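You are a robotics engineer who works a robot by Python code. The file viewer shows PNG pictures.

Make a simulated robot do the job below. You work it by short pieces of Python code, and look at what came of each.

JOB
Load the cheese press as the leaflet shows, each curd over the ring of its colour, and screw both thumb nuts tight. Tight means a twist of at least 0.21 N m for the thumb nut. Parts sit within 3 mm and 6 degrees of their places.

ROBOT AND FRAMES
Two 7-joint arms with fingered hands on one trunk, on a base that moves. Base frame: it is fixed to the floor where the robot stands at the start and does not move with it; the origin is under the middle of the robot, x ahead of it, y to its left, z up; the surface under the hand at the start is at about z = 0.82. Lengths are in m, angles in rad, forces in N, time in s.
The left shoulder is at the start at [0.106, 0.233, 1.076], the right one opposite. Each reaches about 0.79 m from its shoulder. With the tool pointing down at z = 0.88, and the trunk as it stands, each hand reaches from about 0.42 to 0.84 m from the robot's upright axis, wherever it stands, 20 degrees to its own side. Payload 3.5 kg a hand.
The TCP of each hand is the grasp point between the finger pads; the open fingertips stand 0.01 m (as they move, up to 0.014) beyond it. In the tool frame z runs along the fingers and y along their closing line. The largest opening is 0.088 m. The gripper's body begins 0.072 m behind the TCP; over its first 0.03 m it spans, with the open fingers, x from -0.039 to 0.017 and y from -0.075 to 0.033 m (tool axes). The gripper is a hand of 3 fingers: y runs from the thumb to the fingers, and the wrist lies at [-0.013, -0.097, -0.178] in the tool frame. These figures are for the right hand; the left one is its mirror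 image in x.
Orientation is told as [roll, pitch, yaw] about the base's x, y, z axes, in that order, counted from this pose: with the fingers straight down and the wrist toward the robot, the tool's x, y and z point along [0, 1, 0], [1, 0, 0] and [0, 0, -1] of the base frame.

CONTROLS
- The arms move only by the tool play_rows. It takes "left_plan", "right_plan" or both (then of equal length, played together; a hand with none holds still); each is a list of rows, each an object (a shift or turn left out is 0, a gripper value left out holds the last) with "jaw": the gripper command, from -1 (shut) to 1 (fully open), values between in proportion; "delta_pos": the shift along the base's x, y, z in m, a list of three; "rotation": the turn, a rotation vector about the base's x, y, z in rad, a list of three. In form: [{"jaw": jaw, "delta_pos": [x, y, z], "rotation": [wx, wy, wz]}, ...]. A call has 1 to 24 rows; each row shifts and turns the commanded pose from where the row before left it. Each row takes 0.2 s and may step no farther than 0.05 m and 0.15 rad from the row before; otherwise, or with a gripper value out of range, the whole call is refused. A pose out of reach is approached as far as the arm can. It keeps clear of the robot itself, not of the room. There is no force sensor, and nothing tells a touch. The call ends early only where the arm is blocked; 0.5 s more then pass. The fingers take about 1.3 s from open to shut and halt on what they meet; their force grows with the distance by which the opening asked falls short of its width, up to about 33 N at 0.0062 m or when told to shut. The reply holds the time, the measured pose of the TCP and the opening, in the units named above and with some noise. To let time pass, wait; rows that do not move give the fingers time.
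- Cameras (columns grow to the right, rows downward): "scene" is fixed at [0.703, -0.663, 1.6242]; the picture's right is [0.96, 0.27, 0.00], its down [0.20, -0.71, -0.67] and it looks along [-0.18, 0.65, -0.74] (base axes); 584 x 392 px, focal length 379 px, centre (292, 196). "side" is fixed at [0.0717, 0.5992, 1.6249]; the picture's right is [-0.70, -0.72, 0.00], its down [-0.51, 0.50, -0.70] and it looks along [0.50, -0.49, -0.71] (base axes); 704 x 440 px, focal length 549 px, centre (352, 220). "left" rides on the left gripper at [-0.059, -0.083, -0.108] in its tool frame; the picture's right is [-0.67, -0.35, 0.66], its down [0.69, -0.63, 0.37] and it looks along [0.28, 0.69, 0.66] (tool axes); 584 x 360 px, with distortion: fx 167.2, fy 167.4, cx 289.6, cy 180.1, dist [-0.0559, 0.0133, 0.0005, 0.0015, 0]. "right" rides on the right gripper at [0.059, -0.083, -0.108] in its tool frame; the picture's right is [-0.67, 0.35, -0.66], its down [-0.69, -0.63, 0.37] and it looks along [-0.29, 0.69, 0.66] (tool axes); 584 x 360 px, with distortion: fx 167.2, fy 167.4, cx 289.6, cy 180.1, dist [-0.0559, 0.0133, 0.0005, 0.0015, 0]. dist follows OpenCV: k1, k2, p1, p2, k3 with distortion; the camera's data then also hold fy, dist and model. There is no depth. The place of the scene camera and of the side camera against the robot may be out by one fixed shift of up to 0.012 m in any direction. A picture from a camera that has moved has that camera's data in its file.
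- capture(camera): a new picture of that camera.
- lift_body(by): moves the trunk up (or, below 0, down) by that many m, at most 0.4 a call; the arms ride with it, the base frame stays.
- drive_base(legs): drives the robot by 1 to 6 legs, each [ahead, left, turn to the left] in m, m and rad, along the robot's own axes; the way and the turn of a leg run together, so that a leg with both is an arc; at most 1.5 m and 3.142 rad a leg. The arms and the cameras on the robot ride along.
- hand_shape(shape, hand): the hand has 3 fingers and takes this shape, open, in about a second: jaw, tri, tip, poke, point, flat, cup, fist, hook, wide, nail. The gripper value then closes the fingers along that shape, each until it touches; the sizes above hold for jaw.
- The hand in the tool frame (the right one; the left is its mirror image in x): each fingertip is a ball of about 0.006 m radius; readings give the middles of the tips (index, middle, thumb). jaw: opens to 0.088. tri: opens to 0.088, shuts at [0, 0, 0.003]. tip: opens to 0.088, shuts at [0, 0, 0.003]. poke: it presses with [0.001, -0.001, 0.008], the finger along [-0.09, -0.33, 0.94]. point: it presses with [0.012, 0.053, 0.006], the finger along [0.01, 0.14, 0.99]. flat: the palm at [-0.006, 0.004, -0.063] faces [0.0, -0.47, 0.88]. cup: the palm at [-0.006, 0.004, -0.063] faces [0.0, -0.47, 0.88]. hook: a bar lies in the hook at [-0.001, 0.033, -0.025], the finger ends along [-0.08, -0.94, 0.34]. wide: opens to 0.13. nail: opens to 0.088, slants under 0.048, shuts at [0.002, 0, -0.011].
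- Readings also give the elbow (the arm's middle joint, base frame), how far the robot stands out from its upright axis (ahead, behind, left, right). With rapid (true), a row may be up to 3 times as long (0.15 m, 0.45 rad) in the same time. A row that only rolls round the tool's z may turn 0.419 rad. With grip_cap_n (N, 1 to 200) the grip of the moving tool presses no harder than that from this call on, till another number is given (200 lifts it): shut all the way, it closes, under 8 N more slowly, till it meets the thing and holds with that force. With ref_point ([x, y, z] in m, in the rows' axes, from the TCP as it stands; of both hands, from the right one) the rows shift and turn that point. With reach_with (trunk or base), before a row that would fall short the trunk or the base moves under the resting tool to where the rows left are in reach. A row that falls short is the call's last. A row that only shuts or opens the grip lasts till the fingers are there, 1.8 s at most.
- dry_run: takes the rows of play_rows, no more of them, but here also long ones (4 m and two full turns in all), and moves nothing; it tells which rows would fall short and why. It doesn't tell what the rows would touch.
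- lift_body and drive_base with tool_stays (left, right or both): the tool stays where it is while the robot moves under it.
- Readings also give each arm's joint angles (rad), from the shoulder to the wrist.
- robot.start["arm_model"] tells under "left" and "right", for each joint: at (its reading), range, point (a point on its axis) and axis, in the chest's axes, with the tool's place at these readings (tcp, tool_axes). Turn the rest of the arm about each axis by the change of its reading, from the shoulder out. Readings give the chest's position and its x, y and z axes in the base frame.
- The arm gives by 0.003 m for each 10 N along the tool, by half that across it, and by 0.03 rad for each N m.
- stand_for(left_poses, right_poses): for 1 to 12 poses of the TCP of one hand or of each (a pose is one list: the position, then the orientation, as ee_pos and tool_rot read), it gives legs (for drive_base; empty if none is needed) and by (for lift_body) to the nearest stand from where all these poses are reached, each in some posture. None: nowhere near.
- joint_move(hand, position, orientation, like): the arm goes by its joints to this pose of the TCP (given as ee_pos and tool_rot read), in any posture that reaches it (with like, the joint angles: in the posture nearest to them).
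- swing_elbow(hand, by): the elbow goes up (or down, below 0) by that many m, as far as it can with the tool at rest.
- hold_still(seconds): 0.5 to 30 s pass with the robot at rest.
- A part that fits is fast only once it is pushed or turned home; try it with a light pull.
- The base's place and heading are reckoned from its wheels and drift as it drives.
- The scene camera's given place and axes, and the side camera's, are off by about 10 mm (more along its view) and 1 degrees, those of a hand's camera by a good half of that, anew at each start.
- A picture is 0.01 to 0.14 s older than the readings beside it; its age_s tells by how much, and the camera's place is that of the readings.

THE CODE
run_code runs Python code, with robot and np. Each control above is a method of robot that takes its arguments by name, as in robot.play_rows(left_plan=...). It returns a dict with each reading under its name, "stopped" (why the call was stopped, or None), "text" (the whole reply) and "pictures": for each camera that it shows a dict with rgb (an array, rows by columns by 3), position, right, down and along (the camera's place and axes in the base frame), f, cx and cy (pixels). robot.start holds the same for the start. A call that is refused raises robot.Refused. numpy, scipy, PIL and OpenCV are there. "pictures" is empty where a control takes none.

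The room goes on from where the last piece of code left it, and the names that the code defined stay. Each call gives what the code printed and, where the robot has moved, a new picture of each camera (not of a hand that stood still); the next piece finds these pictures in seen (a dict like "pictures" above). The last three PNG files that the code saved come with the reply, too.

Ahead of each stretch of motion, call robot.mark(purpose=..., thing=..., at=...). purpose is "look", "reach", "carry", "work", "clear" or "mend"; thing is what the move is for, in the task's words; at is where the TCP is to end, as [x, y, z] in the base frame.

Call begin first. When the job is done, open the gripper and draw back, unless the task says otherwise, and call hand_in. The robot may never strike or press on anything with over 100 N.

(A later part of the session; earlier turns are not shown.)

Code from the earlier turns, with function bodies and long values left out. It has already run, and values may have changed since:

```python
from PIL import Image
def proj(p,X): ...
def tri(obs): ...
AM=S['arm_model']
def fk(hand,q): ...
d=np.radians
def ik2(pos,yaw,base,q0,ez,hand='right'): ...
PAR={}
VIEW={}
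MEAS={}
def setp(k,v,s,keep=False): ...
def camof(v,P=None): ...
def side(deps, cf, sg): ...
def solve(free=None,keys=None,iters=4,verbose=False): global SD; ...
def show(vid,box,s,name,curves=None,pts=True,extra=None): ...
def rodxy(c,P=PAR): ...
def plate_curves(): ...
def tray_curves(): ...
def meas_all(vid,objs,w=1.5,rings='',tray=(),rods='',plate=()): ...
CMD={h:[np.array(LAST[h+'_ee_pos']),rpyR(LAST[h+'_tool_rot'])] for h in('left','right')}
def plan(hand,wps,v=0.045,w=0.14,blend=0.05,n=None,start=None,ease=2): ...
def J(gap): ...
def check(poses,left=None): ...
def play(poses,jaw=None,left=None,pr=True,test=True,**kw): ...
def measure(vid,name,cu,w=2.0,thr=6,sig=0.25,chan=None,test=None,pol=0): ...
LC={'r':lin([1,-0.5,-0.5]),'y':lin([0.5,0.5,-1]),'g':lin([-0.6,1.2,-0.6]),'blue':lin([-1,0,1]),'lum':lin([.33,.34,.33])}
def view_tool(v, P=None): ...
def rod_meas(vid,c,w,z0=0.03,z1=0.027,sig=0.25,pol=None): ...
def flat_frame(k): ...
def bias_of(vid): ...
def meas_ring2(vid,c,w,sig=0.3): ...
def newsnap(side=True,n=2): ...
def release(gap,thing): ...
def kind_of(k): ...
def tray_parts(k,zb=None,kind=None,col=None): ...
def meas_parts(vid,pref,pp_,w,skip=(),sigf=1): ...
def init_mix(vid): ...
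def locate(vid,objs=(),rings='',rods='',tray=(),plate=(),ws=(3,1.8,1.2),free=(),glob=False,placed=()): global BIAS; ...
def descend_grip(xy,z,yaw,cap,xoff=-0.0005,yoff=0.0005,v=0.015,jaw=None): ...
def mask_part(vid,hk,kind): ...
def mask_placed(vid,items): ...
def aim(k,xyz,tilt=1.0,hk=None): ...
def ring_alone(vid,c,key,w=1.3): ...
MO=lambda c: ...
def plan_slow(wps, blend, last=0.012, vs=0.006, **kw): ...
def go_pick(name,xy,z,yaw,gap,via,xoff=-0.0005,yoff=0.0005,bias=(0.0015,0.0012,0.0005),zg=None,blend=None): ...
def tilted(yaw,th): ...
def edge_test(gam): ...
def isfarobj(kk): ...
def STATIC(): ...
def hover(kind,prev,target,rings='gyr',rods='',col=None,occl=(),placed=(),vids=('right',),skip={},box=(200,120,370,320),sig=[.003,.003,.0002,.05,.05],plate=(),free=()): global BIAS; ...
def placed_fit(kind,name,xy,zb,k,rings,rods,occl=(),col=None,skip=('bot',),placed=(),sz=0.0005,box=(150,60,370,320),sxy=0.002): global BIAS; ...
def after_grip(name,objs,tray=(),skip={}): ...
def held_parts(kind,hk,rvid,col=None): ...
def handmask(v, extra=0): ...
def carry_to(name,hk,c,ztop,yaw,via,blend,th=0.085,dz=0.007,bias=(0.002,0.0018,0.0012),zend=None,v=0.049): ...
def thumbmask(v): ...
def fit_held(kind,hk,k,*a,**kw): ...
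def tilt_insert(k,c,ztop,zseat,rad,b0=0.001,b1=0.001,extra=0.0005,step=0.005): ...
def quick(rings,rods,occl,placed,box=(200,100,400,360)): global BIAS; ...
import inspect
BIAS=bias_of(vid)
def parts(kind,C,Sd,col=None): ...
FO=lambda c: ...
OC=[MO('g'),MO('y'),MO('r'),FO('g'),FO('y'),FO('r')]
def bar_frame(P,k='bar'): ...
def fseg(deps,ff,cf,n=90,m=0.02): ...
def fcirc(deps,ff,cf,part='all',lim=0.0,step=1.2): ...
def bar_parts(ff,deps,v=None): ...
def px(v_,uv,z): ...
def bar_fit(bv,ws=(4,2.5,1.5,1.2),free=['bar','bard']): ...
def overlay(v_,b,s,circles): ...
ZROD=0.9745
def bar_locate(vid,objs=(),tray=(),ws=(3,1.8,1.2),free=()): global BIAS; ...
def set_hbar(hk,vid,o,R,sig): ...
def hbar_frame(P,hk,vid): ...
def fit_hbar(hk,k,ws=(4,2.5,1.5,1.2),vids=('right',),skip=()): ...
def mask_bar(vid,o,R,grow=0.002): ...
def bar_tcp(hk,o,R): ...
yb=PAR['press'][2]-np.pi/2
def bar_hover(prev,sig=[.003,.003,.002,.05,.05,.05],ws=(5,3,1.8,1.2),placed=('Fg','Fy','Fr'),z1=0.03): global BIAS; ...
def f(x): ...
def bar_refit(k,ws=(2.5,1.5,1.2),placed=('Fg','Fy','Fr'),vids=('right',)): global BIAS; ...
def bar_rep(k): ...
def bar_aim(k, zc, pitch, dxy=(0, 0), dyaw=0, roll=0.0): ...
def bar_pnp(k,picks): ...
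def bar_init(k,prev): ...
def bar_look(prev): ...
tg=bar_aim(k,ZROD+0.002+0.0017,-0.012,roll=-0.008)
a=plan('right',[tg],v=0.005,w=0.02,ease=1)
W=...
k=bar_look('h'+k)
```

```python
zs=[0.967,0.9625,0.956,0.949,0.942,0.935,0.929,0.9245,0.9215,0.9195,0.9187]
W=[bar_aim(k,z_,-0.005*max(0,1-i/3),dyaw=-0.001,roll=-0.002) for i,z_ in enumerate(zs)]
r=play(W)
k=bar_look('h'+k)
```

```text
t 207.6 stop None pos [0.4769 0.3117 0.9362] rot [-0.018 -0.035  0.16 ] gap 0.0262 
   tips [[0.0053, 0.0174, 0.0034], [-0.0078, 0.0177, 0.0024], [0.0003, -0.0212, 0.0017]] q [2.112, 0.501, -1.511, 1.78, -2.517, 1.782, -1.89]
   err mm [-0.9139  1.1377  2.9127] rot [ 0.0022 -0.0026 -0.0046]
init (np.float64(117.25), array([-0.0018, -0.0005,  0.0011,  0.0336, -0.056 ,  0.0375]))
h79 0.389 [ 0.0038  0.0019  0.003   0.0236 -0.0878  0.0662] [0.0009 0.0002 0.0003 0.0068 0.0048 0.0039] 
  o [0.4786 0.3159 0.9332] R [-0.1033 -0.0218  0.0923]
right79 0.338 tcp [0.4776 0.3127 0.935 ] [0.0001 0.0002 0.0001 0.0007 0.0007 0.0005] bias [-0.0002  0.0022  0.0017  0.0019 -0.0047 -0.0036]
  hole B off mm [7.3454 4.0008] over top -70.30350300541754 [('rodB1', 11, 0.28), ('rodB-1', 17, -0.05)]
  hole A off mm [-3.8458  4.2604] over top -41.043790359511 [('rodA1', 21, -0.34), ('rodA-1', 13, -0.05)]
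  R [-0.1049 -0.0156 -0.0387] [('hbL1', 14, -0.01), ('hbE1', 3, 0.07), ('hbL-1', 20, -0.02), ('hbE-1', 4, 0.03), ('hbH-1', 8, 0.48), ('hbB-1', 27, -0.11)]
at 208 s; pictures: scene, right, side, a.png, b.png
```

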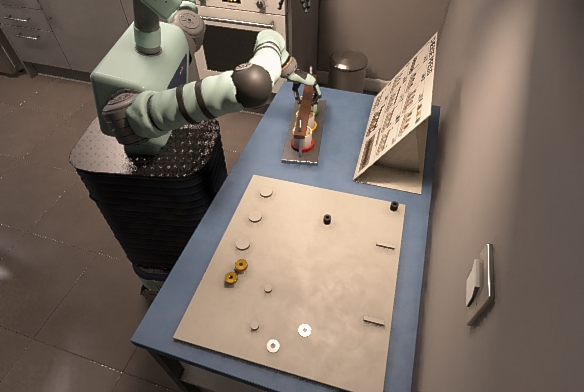

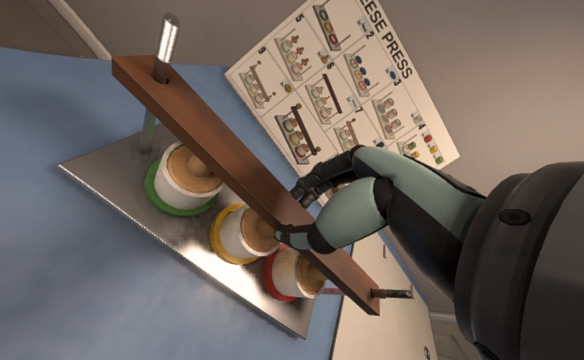

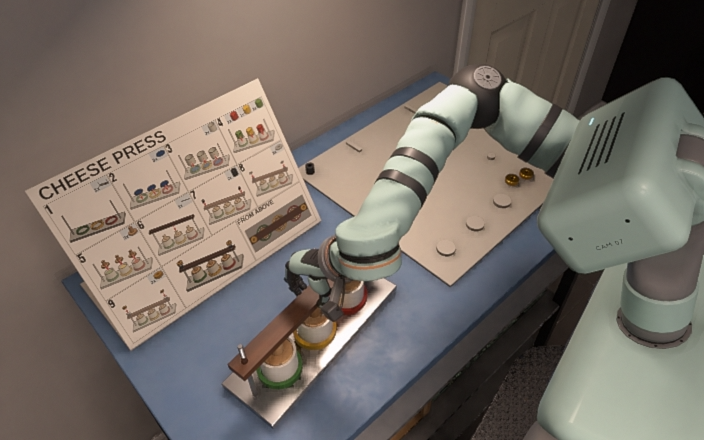

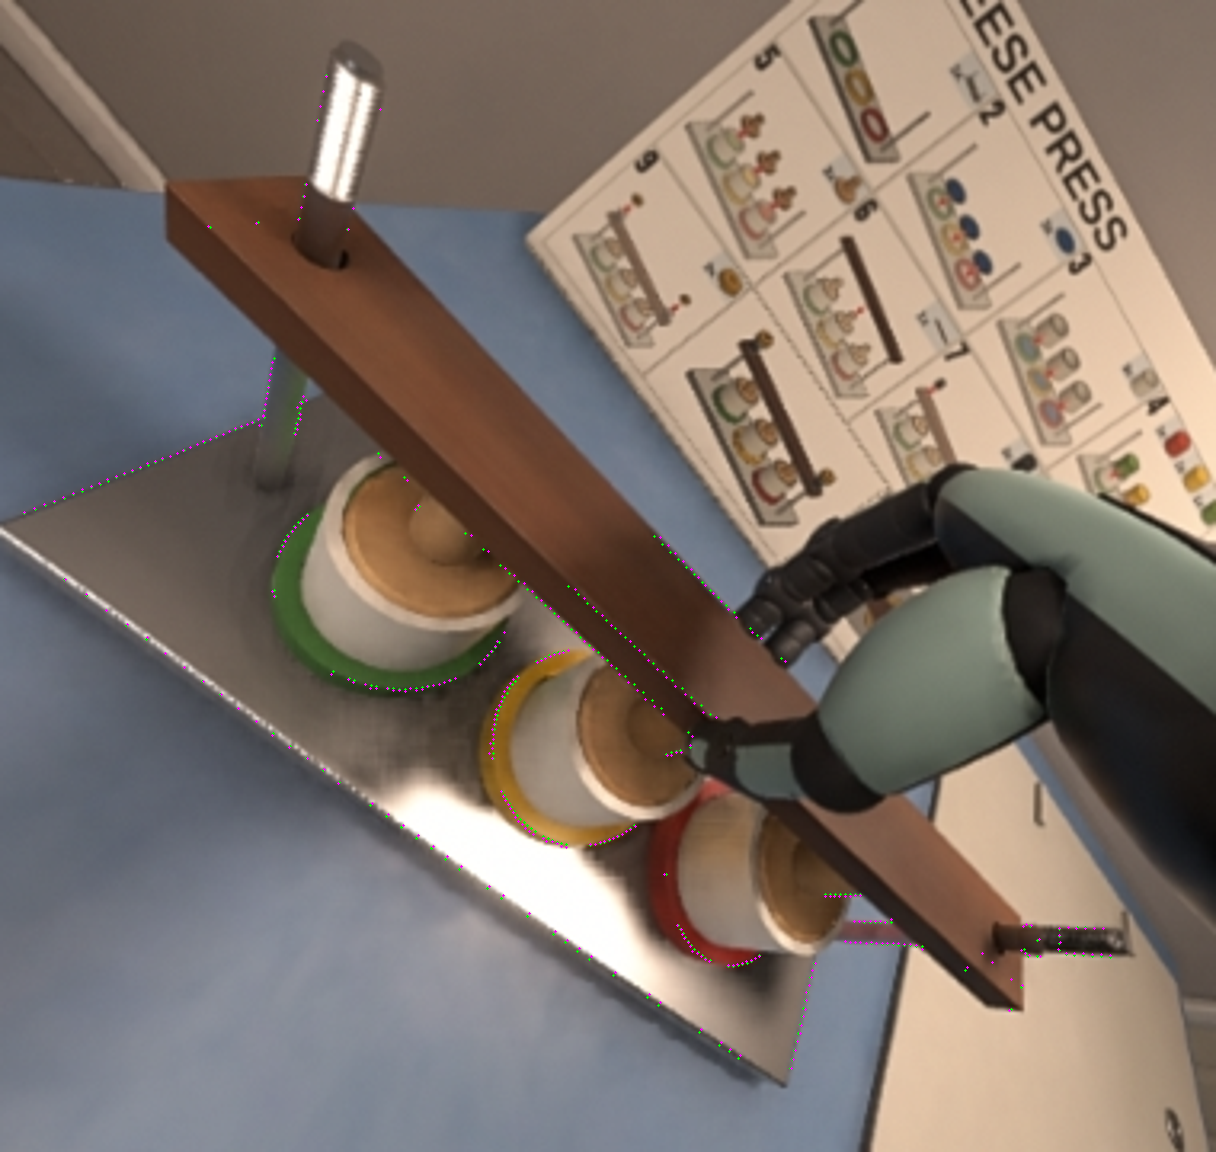

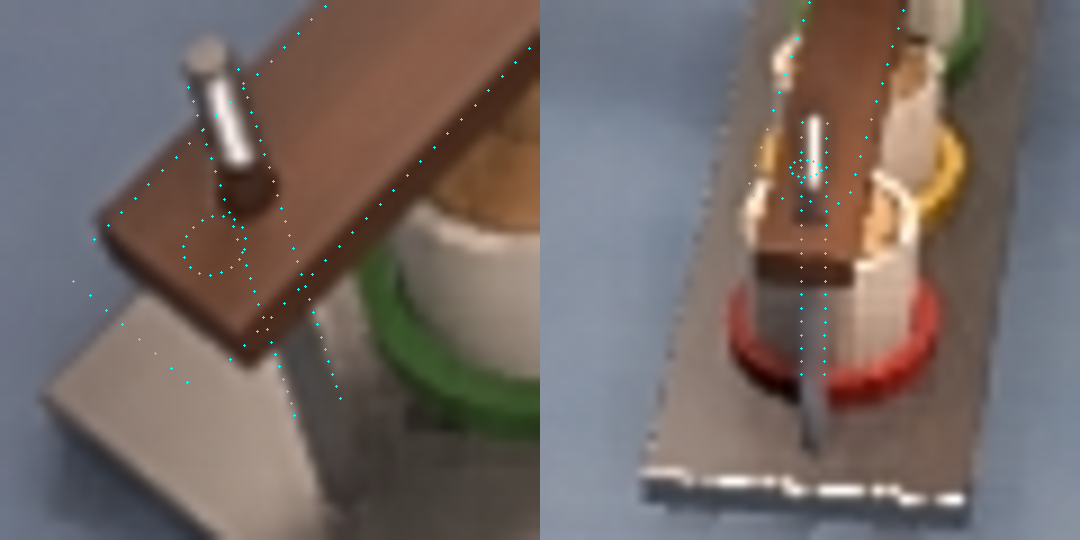

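```python
setp('h'+k,PAR['h78'],[.004,.004,.004,.1,.05,.05])
vid='right'+k; handmask(VIEW[vid])
o,R=fit_hbar('h'+k,k,ws=(3,2,1.2),skip=('H1','H-1'))
mask_bar(vid,o,R,0.001); mask_placed(vid,OC)
for key in list(MEAS):
    if key[0]==vid and key[1][0]=='F': MEAS.pop(key)
for w in (2,1.2):
    for c in 'gyr': meas_ring2(vid,c,w)
    for c in 'AB': rod_meas(vid,c,w,z1=0.003)
    meas_all(vid,(),w,plate=list(plate_curves()))
    e=solve(['v_'+vid],iters=3)
bar_rep(k); print(hbar_frame(PAR,'h'+k,vid)[0])
```

```text
h79 0.082 [-0.0014  0.0002  0.0023  0.0373  0.0168  0.0329] [0.0008 0.0002 0.0002 0.0058 0.0039 0.0032] 
  o [0.4781 0.3114 0.9327] R [-0.0012 -0.0001  0.1277]
  hole B off mm [0.8569 0.0686] over top -55.00712032285882 [('rodB1', 11, 0.3), ('rodB-1', 16, 0.02)]
  hole A off mm [-0.1655 -0.0931] over top -54.908525098146924 [('rodA1', 23, -0.17), ('rodA-1', 15, 0.05)]
  R [-0.0004 -0.0006 -0.0037] [('hbH-1', 8, -3.36), ('hbL1', 74, -0.03), ('hbE1', 20, 0.01), ('hbL-1', 76, -0.03), ('hbE-1', 11, -0.01), ('hbB-1', 76, 0.03)]
[0.478  0.3112 0.9328]
at 208 s; pictures: a.png, b.png
```

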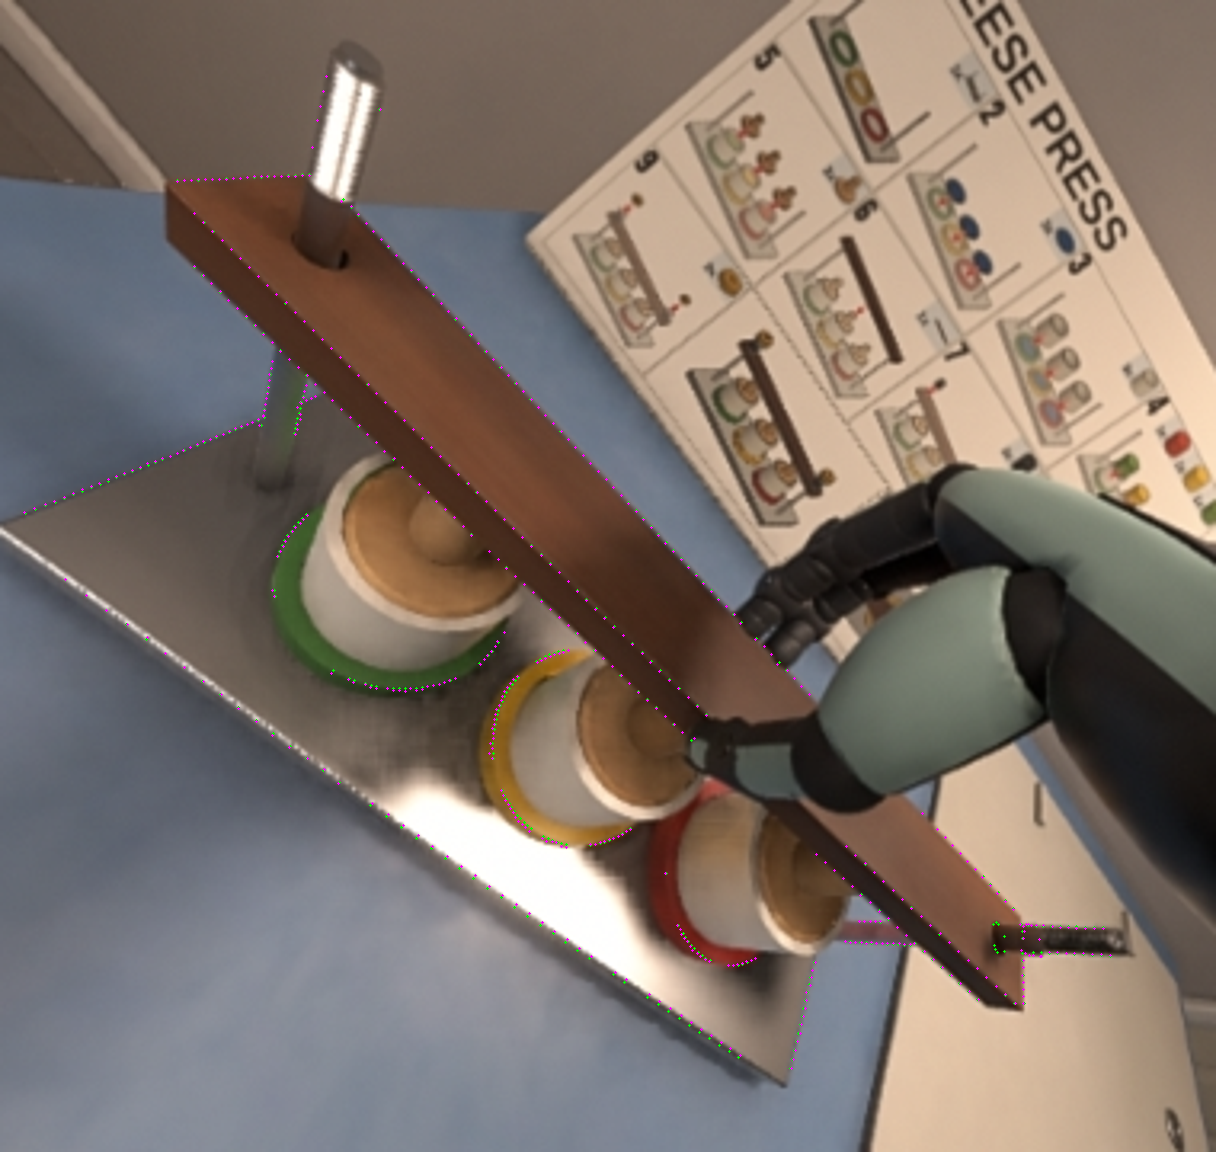

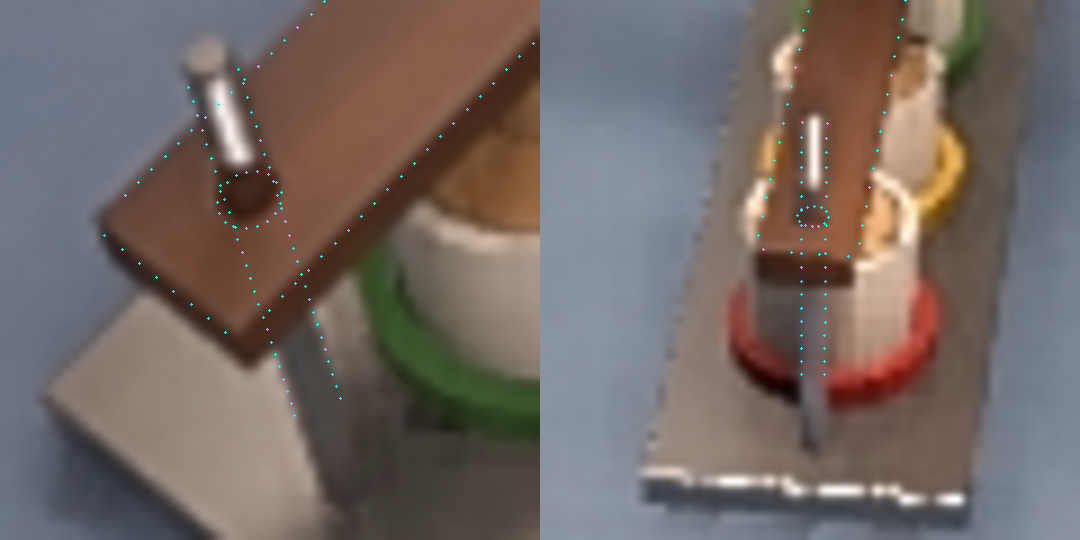

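```python
r=release(0.048,'bar')
k=newsnap(); vid='right'+k; init_mix(vid); print(k)
setp('BAR',[0.478,0.3112,0.9328,0,0,yb-0.003],[.001,.001,.0005,.003,.003,.005])
BF=lambda P:bar_frame(P,'BAR')
def press_view(vid,extra_mask=None,rods='AB',free=(),ws=(3,1.8,1.2),rodtop=True,skipbar=()):
    # locate a hand view against the loaded press
    global BIAS
    v=VIEW[vid]; m0=v['mask'].copy()
    o,R=BF(PAR); mask_bar(vid,o,R,0.001); mask_placed(vid,OC); m2=v['mask']
    v['mask']=m0; mask_placed(vid,[(*rodxy(c),0.933,0.975,0.0045) for c in 'AB']+list(extra_mask or [])); m1=v['mask']
    for w in ws:
        v['mask']=m2|m1
        for c in 'gyr': meas_ring2(vid,c,w)
        meas_all(vid,(),w,plate=list(plate_curves()))
        for c in rods:
            for sg in(1,-1): measure(vid,'rodl%s%d'%(c,sg),side(['press','pd','rod'],lambda P,c=c:(*rodxy(c,P),0.85,0.915,P['rod'][0]),sg),w)
        v['mask']=m1
        meas_parts(vid,'BAR',bar_parts(BF,['BAR'],v),w,skip=('H1','H-1')+tuple(skipbar))
        e=solve(['v_'+vid]+(list(free) if w<2 else []),iters=3)
    v['mask']=m0
    BIAS=bias_of(vid); print(vid,round(e,3),'tcp',view_tool(vid)[0],SD['v_'+vid][:3],'bias',BIAS)
press_view(vid,free=['BAR']); print(PAR['BAR'])
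show(vid,(60,0,440,360),3.2,'a.png')
ims=[show('right60',(10,180,110,280),6,None),show('right61',(0,170,100,270),6,None),show('right65',(55,175,155,275),6,None,pts=False),show('right66',(35,160,135,260),6,None,pts=False)]
Image.fromarray(np.vstack([np.hstack(ims[:2]),np.hstack(ims[2:])])).save('b.png')
```

```text
t 208.9 stop None pos [0.4788 0.3122 0.9343] rot [-0.02  -0.036  0.16 ] gap 0.0472 
   tips [[0.0048, 0.0297, 0.0046], [-0.0087, 0.0289, 0.0027], [-0.0003, -0.0309, 0.0029]] q [2.11, 0.499, -1.513, 1.78, -2.519, 1.782, -1.887]
80
right80 0.131 tcp [0.4778 0.3126 0.9327] [0.0002 0.0002 0.0002] bias [ 0.      0.002  -0.0006  0.0017 -0.0039 -0.0043]
[0.4782 0.3112 0.9328 0.0002 0.0003 0.1294]
at 209 s; pictures: scene, right, side, a.png, b.png
```

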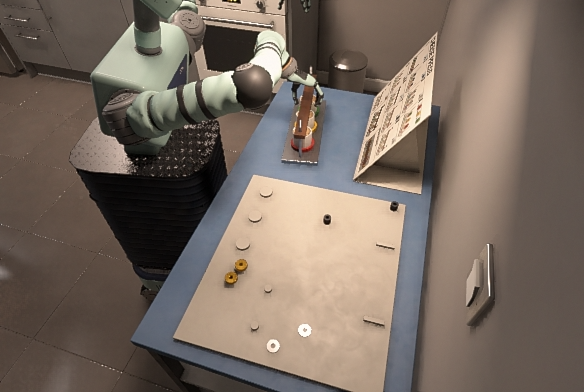

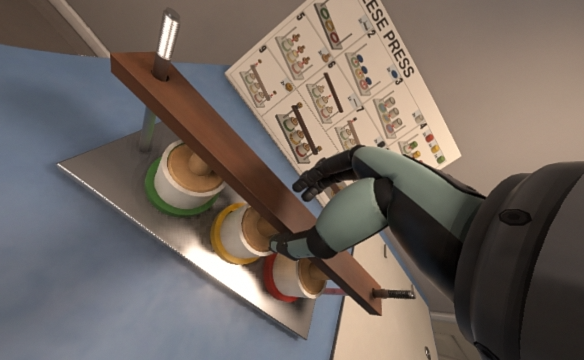

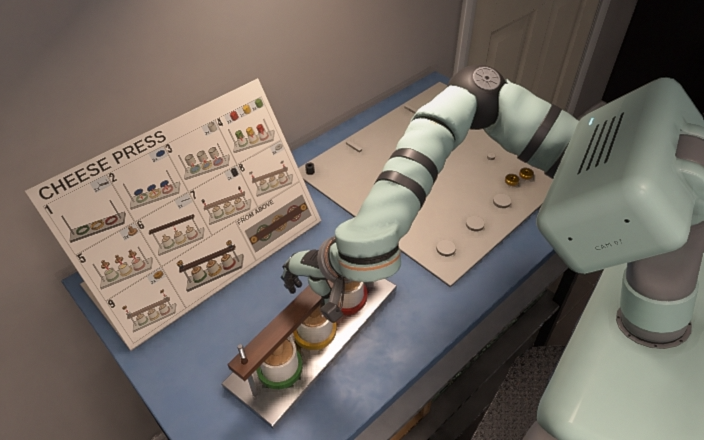

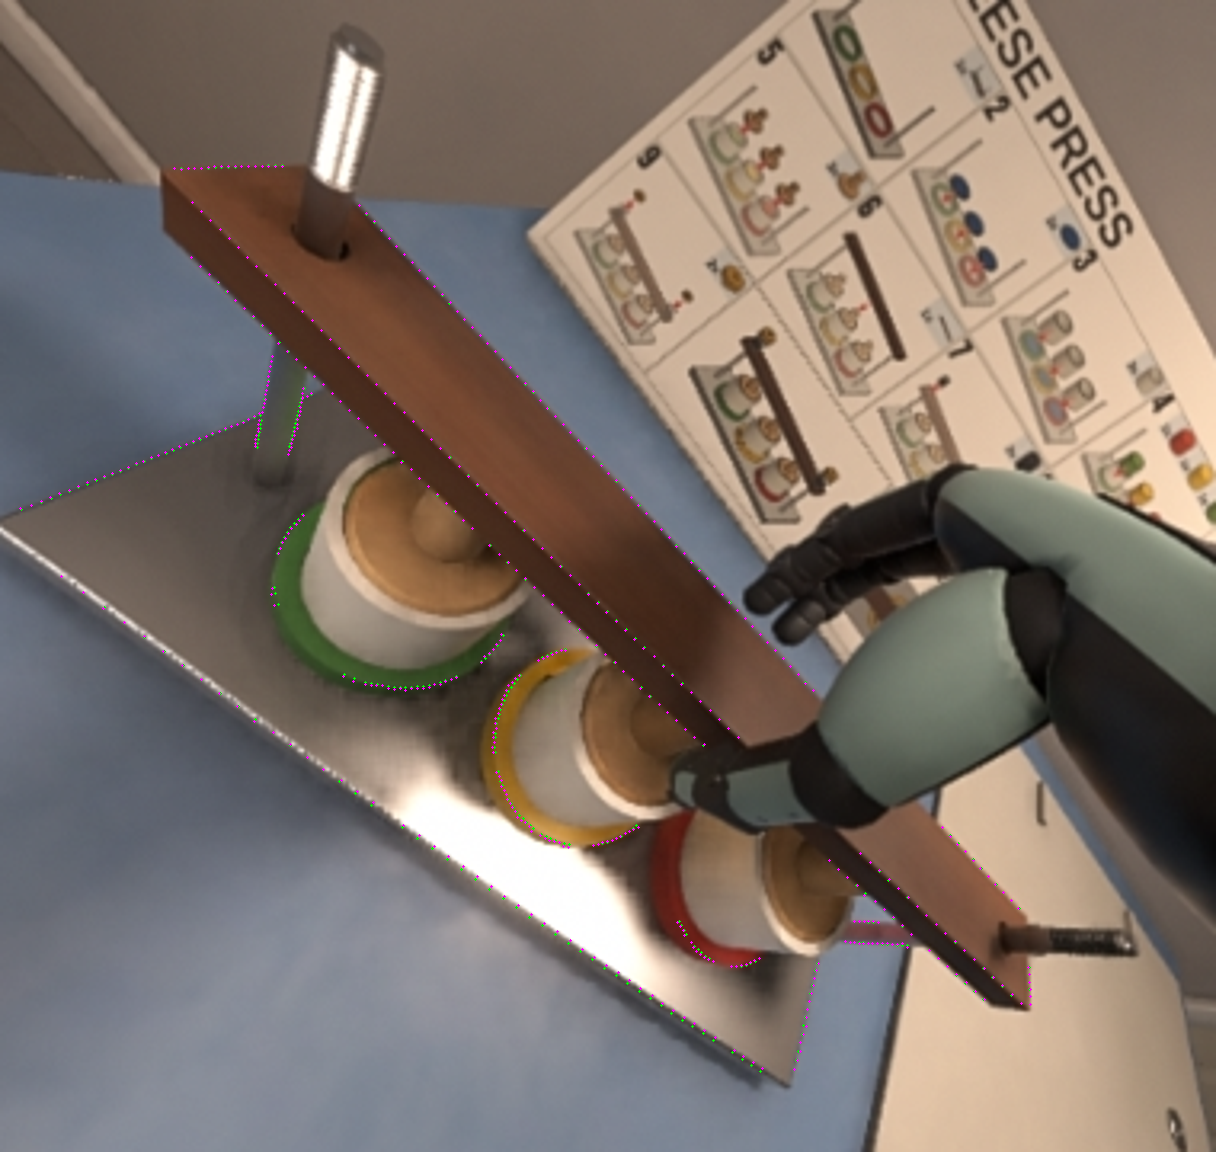

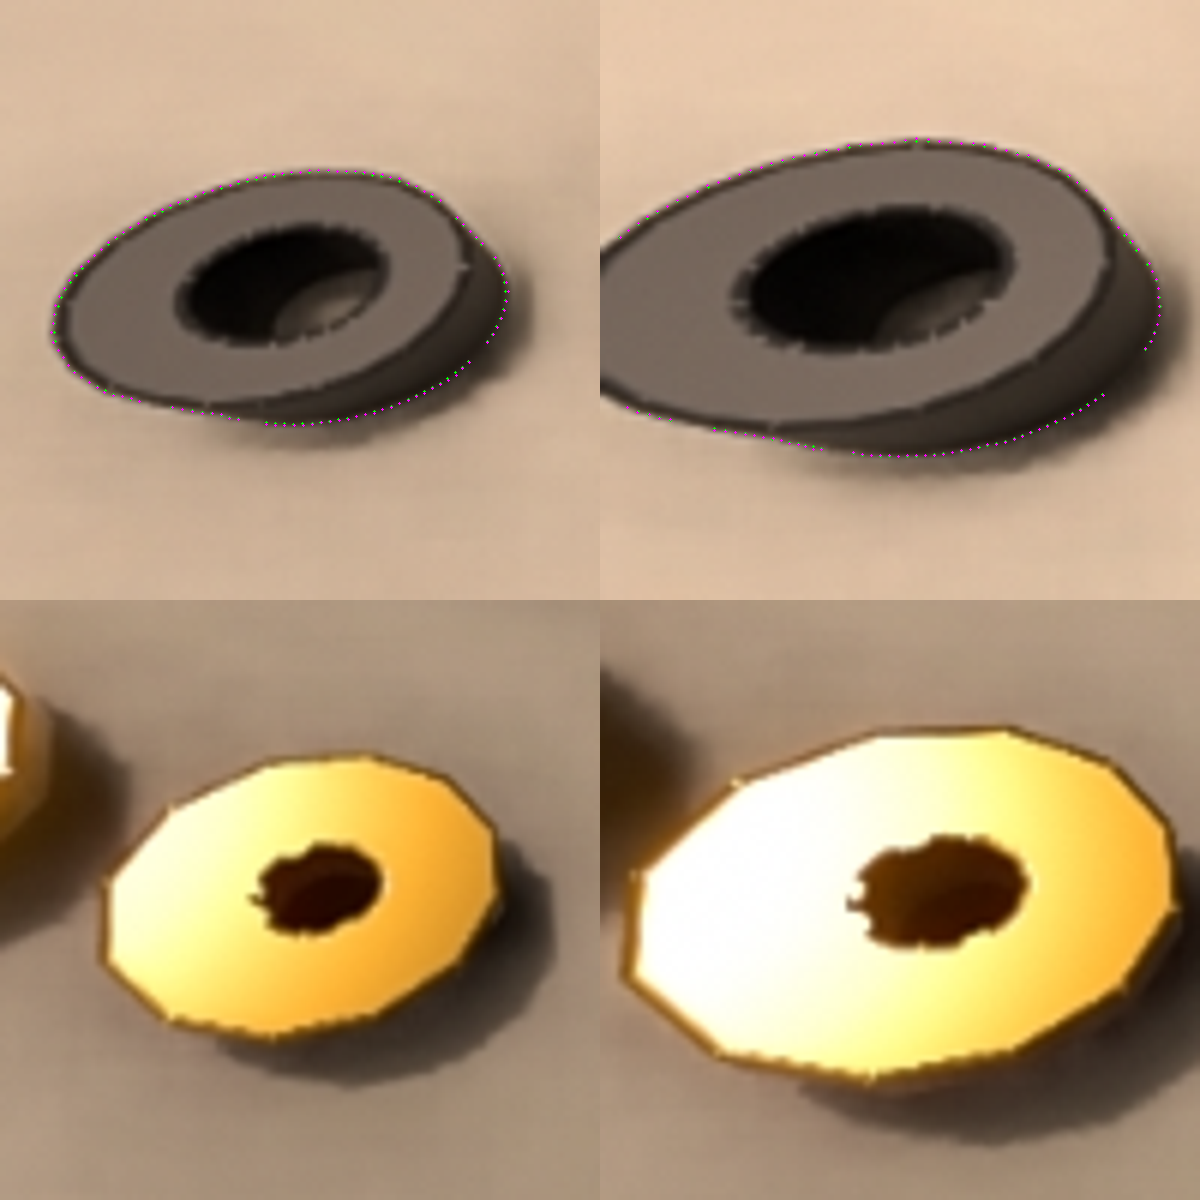

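```python
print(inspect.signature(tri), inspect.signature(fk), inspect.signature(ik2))
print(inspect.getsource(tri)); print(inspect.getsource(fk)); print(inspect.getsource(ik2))
a=show('scene'+k,(340,70,450,220),6,None,pts=False); b=show('side'+k,(235,70,345,235),900/165,None,pts=False)
Image.fromarray(np.hstack([a,b[:900]])).save('a.png')
a=show('scene61',(330,180,440,290),8,None,pts=False); b=show('scene66',(150,210,260,320),8,None,pts=False)
Image.fromarray(np.hstack([a,b])).save('b.png')
```

```text
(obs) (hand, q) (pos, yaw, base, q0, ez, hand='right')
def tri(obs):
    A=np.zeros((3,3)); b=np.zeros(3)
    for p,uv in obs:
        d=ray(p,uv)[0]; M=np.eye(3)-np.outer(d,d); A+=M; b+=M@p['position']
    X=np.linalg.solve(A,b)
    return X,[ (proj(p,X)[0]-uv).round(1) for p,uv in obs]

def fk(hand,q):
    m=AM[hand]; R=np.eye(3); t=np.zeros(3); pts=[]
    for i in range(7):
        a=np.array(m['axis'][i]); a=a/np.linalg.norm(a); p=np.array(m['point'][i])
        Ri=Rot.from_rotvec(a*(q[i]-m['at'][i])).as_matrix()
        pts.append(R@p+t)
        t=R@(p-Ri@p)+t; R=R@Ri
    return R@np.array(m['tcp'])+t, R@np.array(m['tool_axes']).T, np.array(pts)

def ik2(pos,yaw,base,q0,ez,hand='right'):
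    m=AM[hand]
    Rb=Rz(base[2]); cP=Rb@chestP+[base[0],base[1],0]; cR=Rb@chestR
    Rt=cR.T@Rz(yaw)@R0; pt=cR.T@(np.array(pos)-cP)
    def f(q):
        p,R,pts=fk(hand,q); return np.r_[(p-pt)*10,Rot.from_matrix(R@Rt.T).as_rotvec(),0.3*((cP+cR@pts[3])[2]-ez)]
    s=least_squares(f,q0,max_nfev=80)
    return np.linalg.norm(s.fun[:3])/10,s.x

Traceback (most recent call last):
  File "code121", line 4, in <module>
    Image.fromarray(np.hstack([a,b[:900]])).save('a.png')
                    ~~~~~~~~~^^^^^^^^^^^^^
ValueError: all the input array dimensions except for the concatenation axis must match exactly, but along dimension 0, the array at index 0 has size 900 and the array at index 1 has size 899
at 209 s; pictures: none, as the robot has not moved
```

```python
def hs(ims):
    h=min(i.shape[0] for i in ims); return np.hstack([i[:h] for i in ims])
a=show('scene'+k,(340,20,460,220),5,None,pts=False); b=show('side'+k,(225,60,345,260),5,None,pts=False)
Image.fromarray(hs([a,b])).save('a.png')
a=show('scene61',(255,150,375,270),7,None,pts=False); b=show('scene66',(150,210,270,330),7,None,pts=False)
Image.fromarray(hs([a,b])).save('b.png')
```

```text
at 209 s; pictures: a.png, b.png
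```

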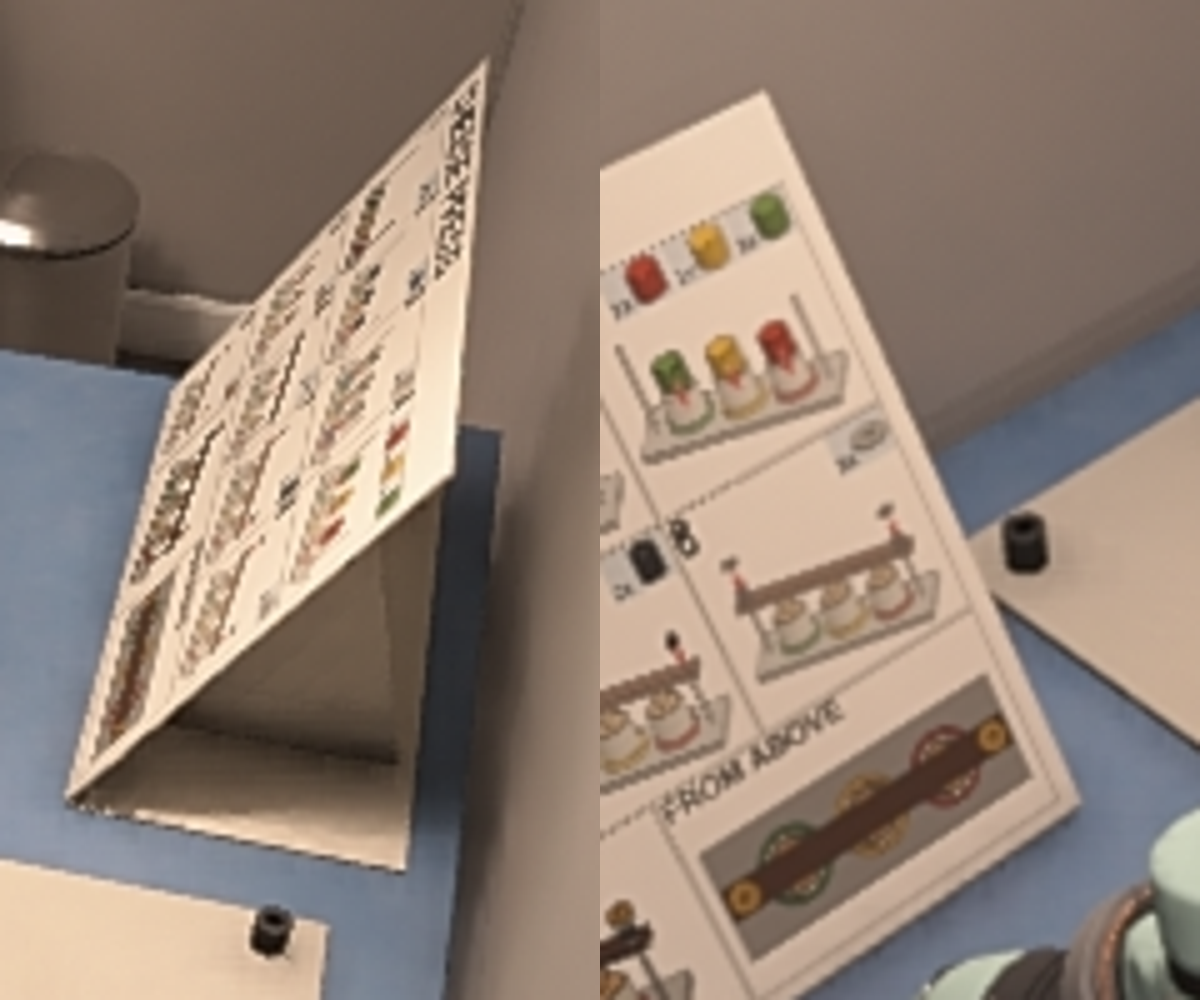

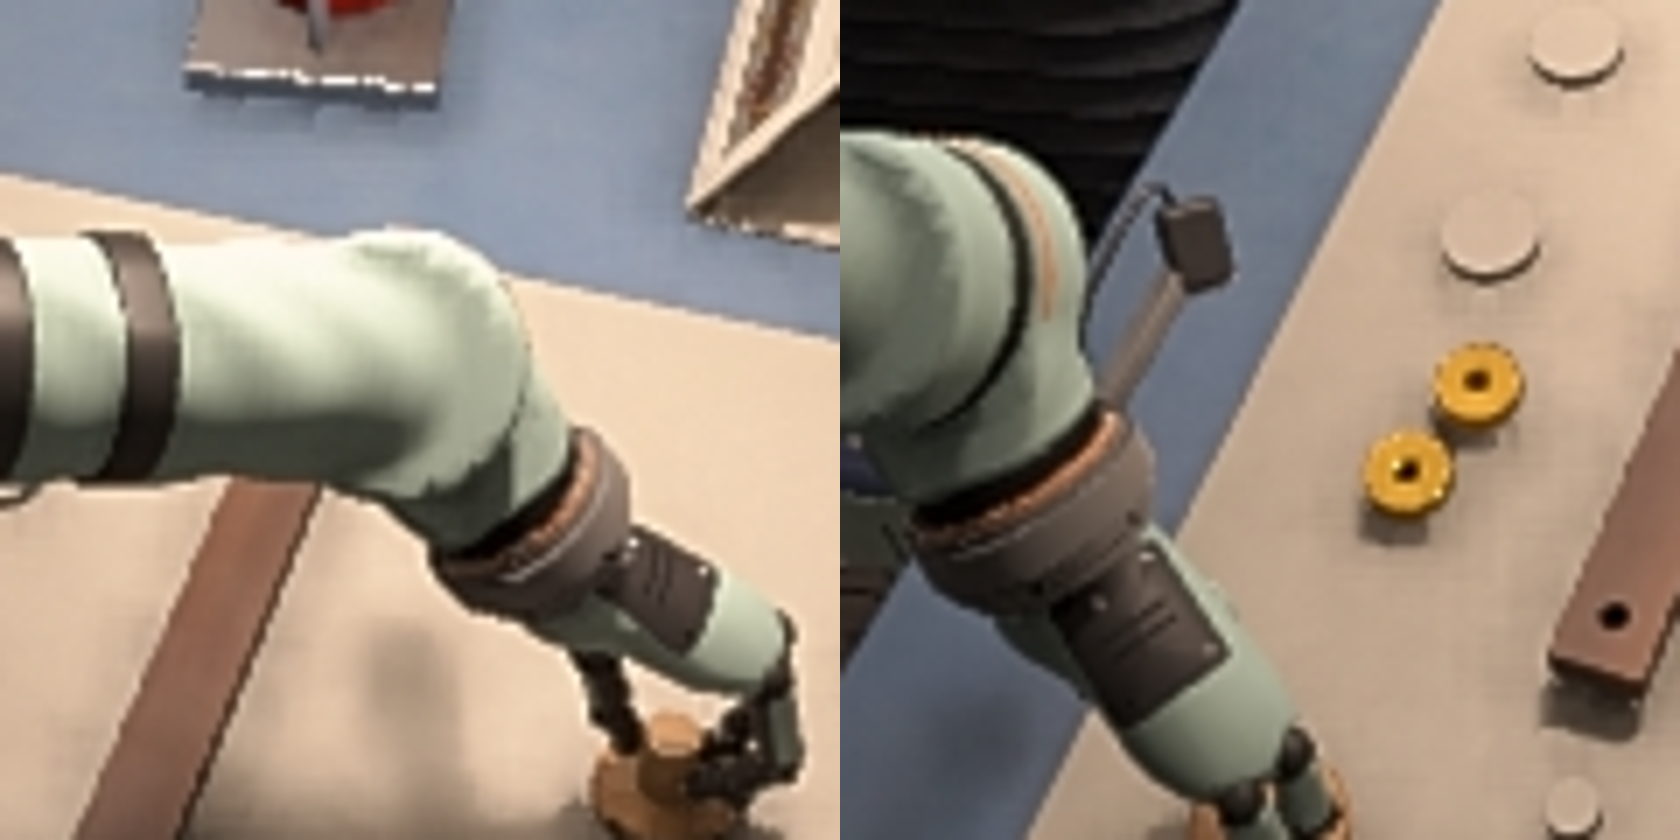

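```python
qs=camof(VIEW['scene'+k]); qd=camof(VIEW['side'+k])
LT=tri([(qs,np.array([340+453/5,20+476/5])),(qd,np.array([225+(765-600)/5,60+91/5]))]); LB=tri([(qs,np.array([340+68/5,20+799/5])),(qd,np.array([225+(1081-600)/5,60+802/5]))])
print(LT,LB)
p=CMD['right'][0]
for yy in (20,15,10,5,0,-10):
    y=d(yy)
    print('sp2',yy,check(plan('right',[((p[0]+0.003,p[1],1.0),d(8)),((0.595,0.12,1.0),d(5)),((0.68,0.02,0.95),y),((0.789,0.046,0.88),y),((0.789,0.046,0.841),y)])))
for yy in (20,10,0):
    y=d(yy)
    print('sp1',yy,check(plan('right',[((p[0]+0.003,p[1],1.0),d(8)),((0.595,0.12,1.0),d(5)),((0.626,-0.0435,0.88),y),((0.626,-0.0435,0.841),y)])))
print(AM['right']['range'])
```

```text
(array([0.817 , 0.1231, 1.085 ]), [array([-0.1,  0.1]), array([-0.2, -0.1])]) (array([0.667 , 0.1263, 0.8253]), [array([-0.3,  0.1]), array([-0.3, -0.2])])
sp2 20 right hand would fall short: row 13, 14 (row 13: joint 7 at its end (1 is at the shoulder); short by 0.004 m and 0.0 rad; another posture of the arm reaches the last pose; with reach_with the robot looks for a place from which the rows are in reach)
sp2 15 every row is in reach
sp2 10 every row is in reach
sp2 5 every row is in reach
sp2 0 every row is in reach
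sp2 -10 every row is in reach
sp1 20 every row is in reach
sp1 10 every row is in reach
sp1 0 every row is in reach
[[-1.15192, 2.96706], [-0.40143, 2.56563], [-2.56563, 2.56563], [0.03491, 2.51327], [-2.86234, 2.86234], [-2.86234, 2.86234], [-3.00197, 3.00197]]
at 209 s; pictures: scene, side
```

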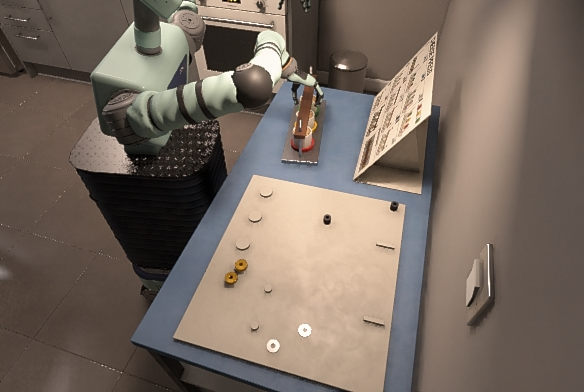

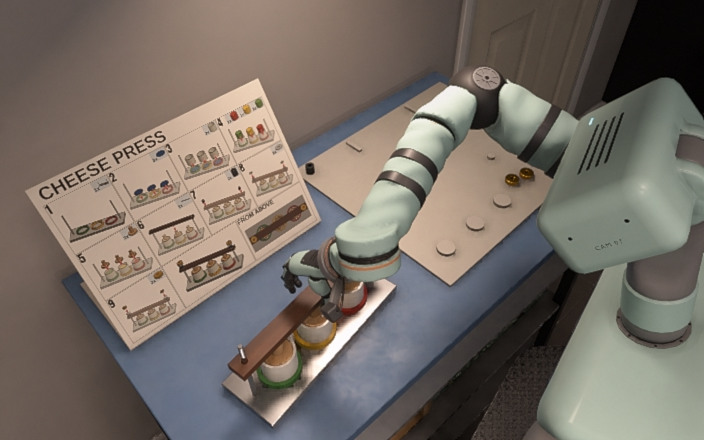

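```python
_parts2=parts
setp('spc2',[0.0047,0.0095],[0.001,0.001])
def parts(kind,C,Sd,col=None):
    o=_parts2(kind,C,Sd,col)
    if kind=='spc':
        H=lambda P:P['spc'][2]-P['zt'][0]
        o['hole']=(C(lambda P:(H(P),P['spc2'][0]),['spc','zt','spc2'],'all',0),dict(chan=LC['lum'],pol=-1,thr=4))
    return o
for v_ in('right60','right61','right45','right46','right55','right56','right71','right72'):
    meas_parts(v_,'sp1',{'hole':tray_parts('sp1')['hole']},1.5)
print(solve(['spc2'],iters=3),PAR['spc2'],PAR['spc'])
y=d(10); p=CMD['right'][0]
r=go_pick('spacer',PAR['sp1'],0.868,y,0.038,[((p[0]+0.002,p[1],0.985),d(9)),((0.575,0.235,0.99),d(9)),((0.60,0.10,0.98),d(10)),((0.623,-0.043,0.92),y)],xoff=-0.0025,yoff=0.0012,zg=0.8425,blend=[0.025,0.05,0.06,0.04],bias=(0.001,0.001,0.001))
k=newsnap(); vid='right'+k; init_mix(vid); print(k)
locate(vid,['sp1','sp2'],tray=list(tray_curves()))
show(vid,(100,20,420,360),3.3,'a.png')
```

```text
0.2628588468277658 [0.0047 0.0095] [0.0099 0.004  0.8465]
t 212.3 stop None pos [ 0.6209 -0.0408  0.8693] rot [ 0.006 -0.001  0.168] gap 0.0377 
   tips [[0.0049, 0.0251, 0.0045], [-0.0094, 0.0252, 0.0034], [-0.0002, -0.026, 0.0013]] q [1.606, 1.491, -1.464, 1.95, -2.339, 1.07, -2.344]
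   err mm [-2.7588  1.327   2.3   ] rot [ 0.0061  0.     -0.0065]
81
right81 0.096 tcp [ 0.6213 -0.04    0.8689] bias [-0.0024  0.0021  0.0019  0.0071 -0.0006 -0.0074]
at 212 s; pictures: scene, right, side, a.png
```

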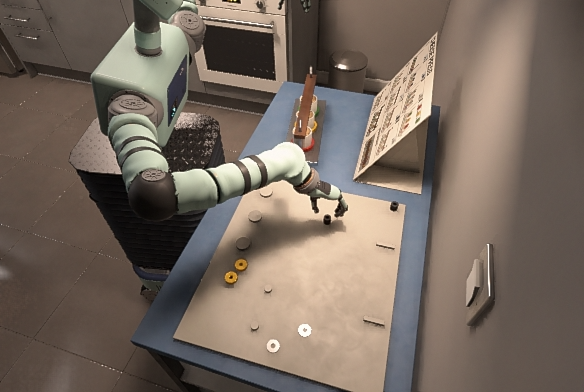

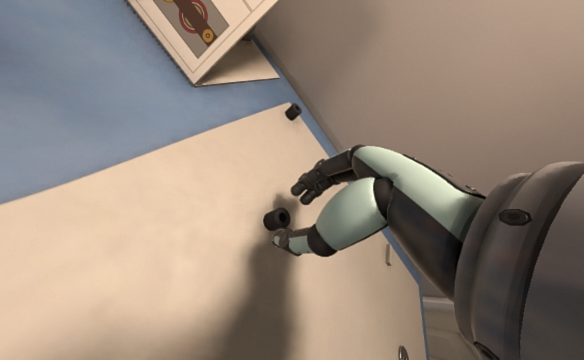

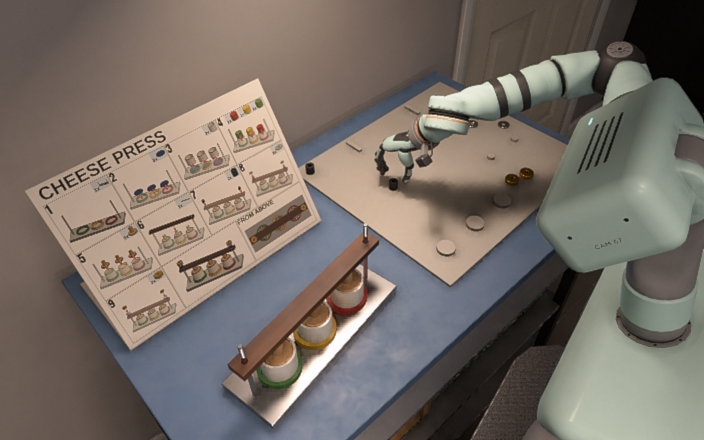

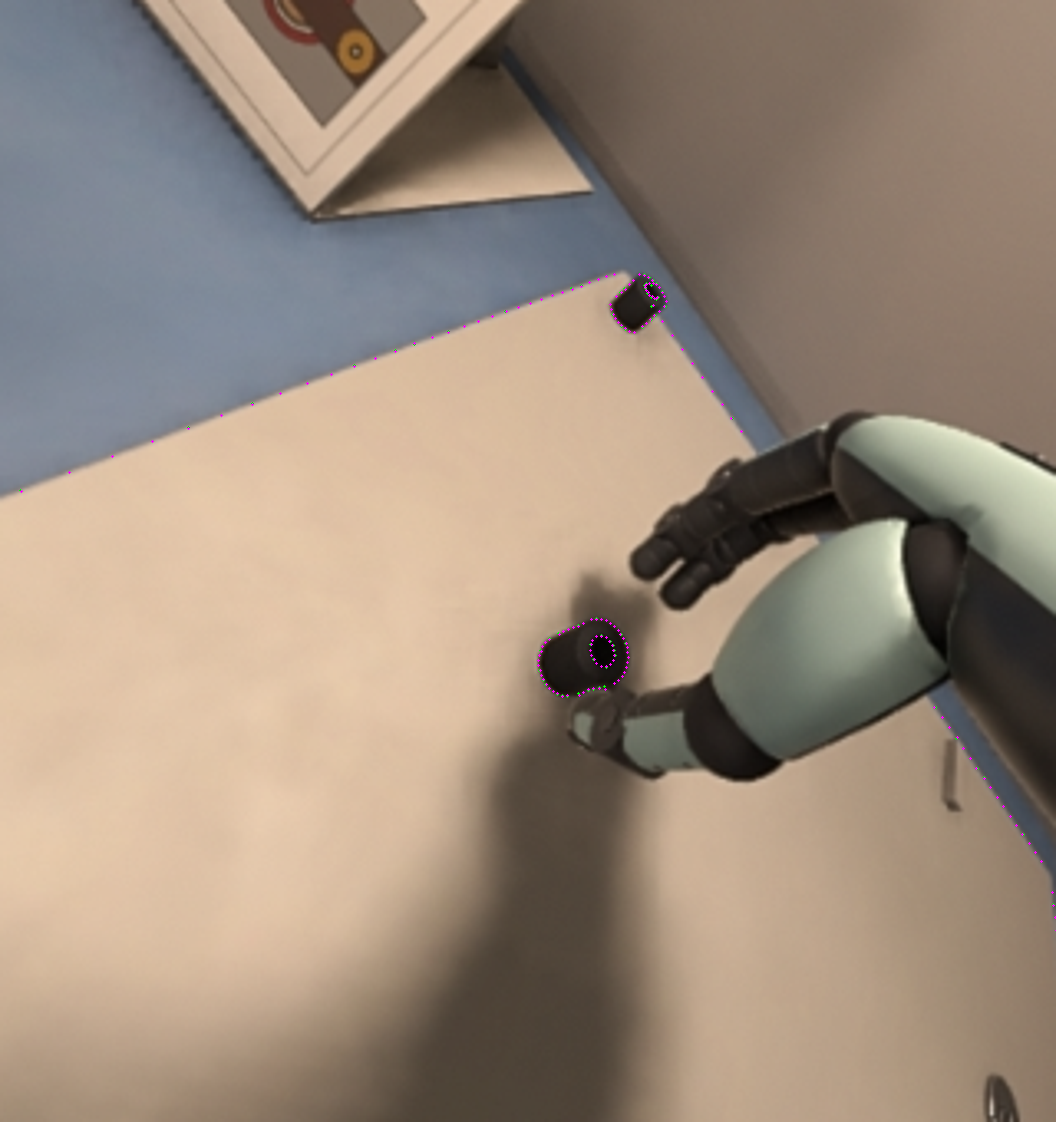

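```python
r=descend_grip(PAR['sp1'],0.8415,y,8,xoff=-0.002,yoff=0.0018,jaw=J(0.033))
hk=after_grip('sp1',['sp2'],tray=list(tray_curves()))
show('right'+hk[1:],(255,175,335,255),12,'c.png')
print(hk)
```

```text
t 213.4 stop None pos [ 0.6253 -0.0419  0.8419] rot [ 0.006 -0.001  0.166] gap 0.0333 
   tips [[0.0048, 0.0216, 0.0047], [-0.009, 0.0239, 0.0023], [0.0009, -0.0229, 0.0016]] q [1.548, 1.457, -1.473, 1.918, -2.389, 1.018, -2.297]
   err mm [-1.2487  1.951   2.2746] rot [ 0.0061  0.     -0.0085]
t 215.2 stop None pos [ 0.6253 -0.0419  0.8419] rot [ 0.006 -0.001  0.166] gap 0.0133 
   tips [[0.0053, 0.0113, 0.0027], [-0.0085, 0.0123, 0.0035], [0.0, -0.0138, 0.0021]] q [1.548, 1.457, -1.473, 1.918, -2.389, 1.018, -2.297]
right82 0.098 tcp [ 0.6245 -0.042   0.8418] bias [-0.0021  0.0019  0.0022  0.0077 -0.0016 -0.0076]
before [-0.0018  0.0015  0.0151  0.0029 -0.0073]
h82 0.114 [-0.0036  0.0024  0.015   0.0035 -0.0048] +- [0.0002 0.0003 0.0003 0.0048 0.0046] eb [0.] 
  bottom [ 0.6275 -0.045   0.8268] axis [ 0.001  -0.0023  1.    ]
h82
at 215 s; pictures: scene, right, side, c.png
```

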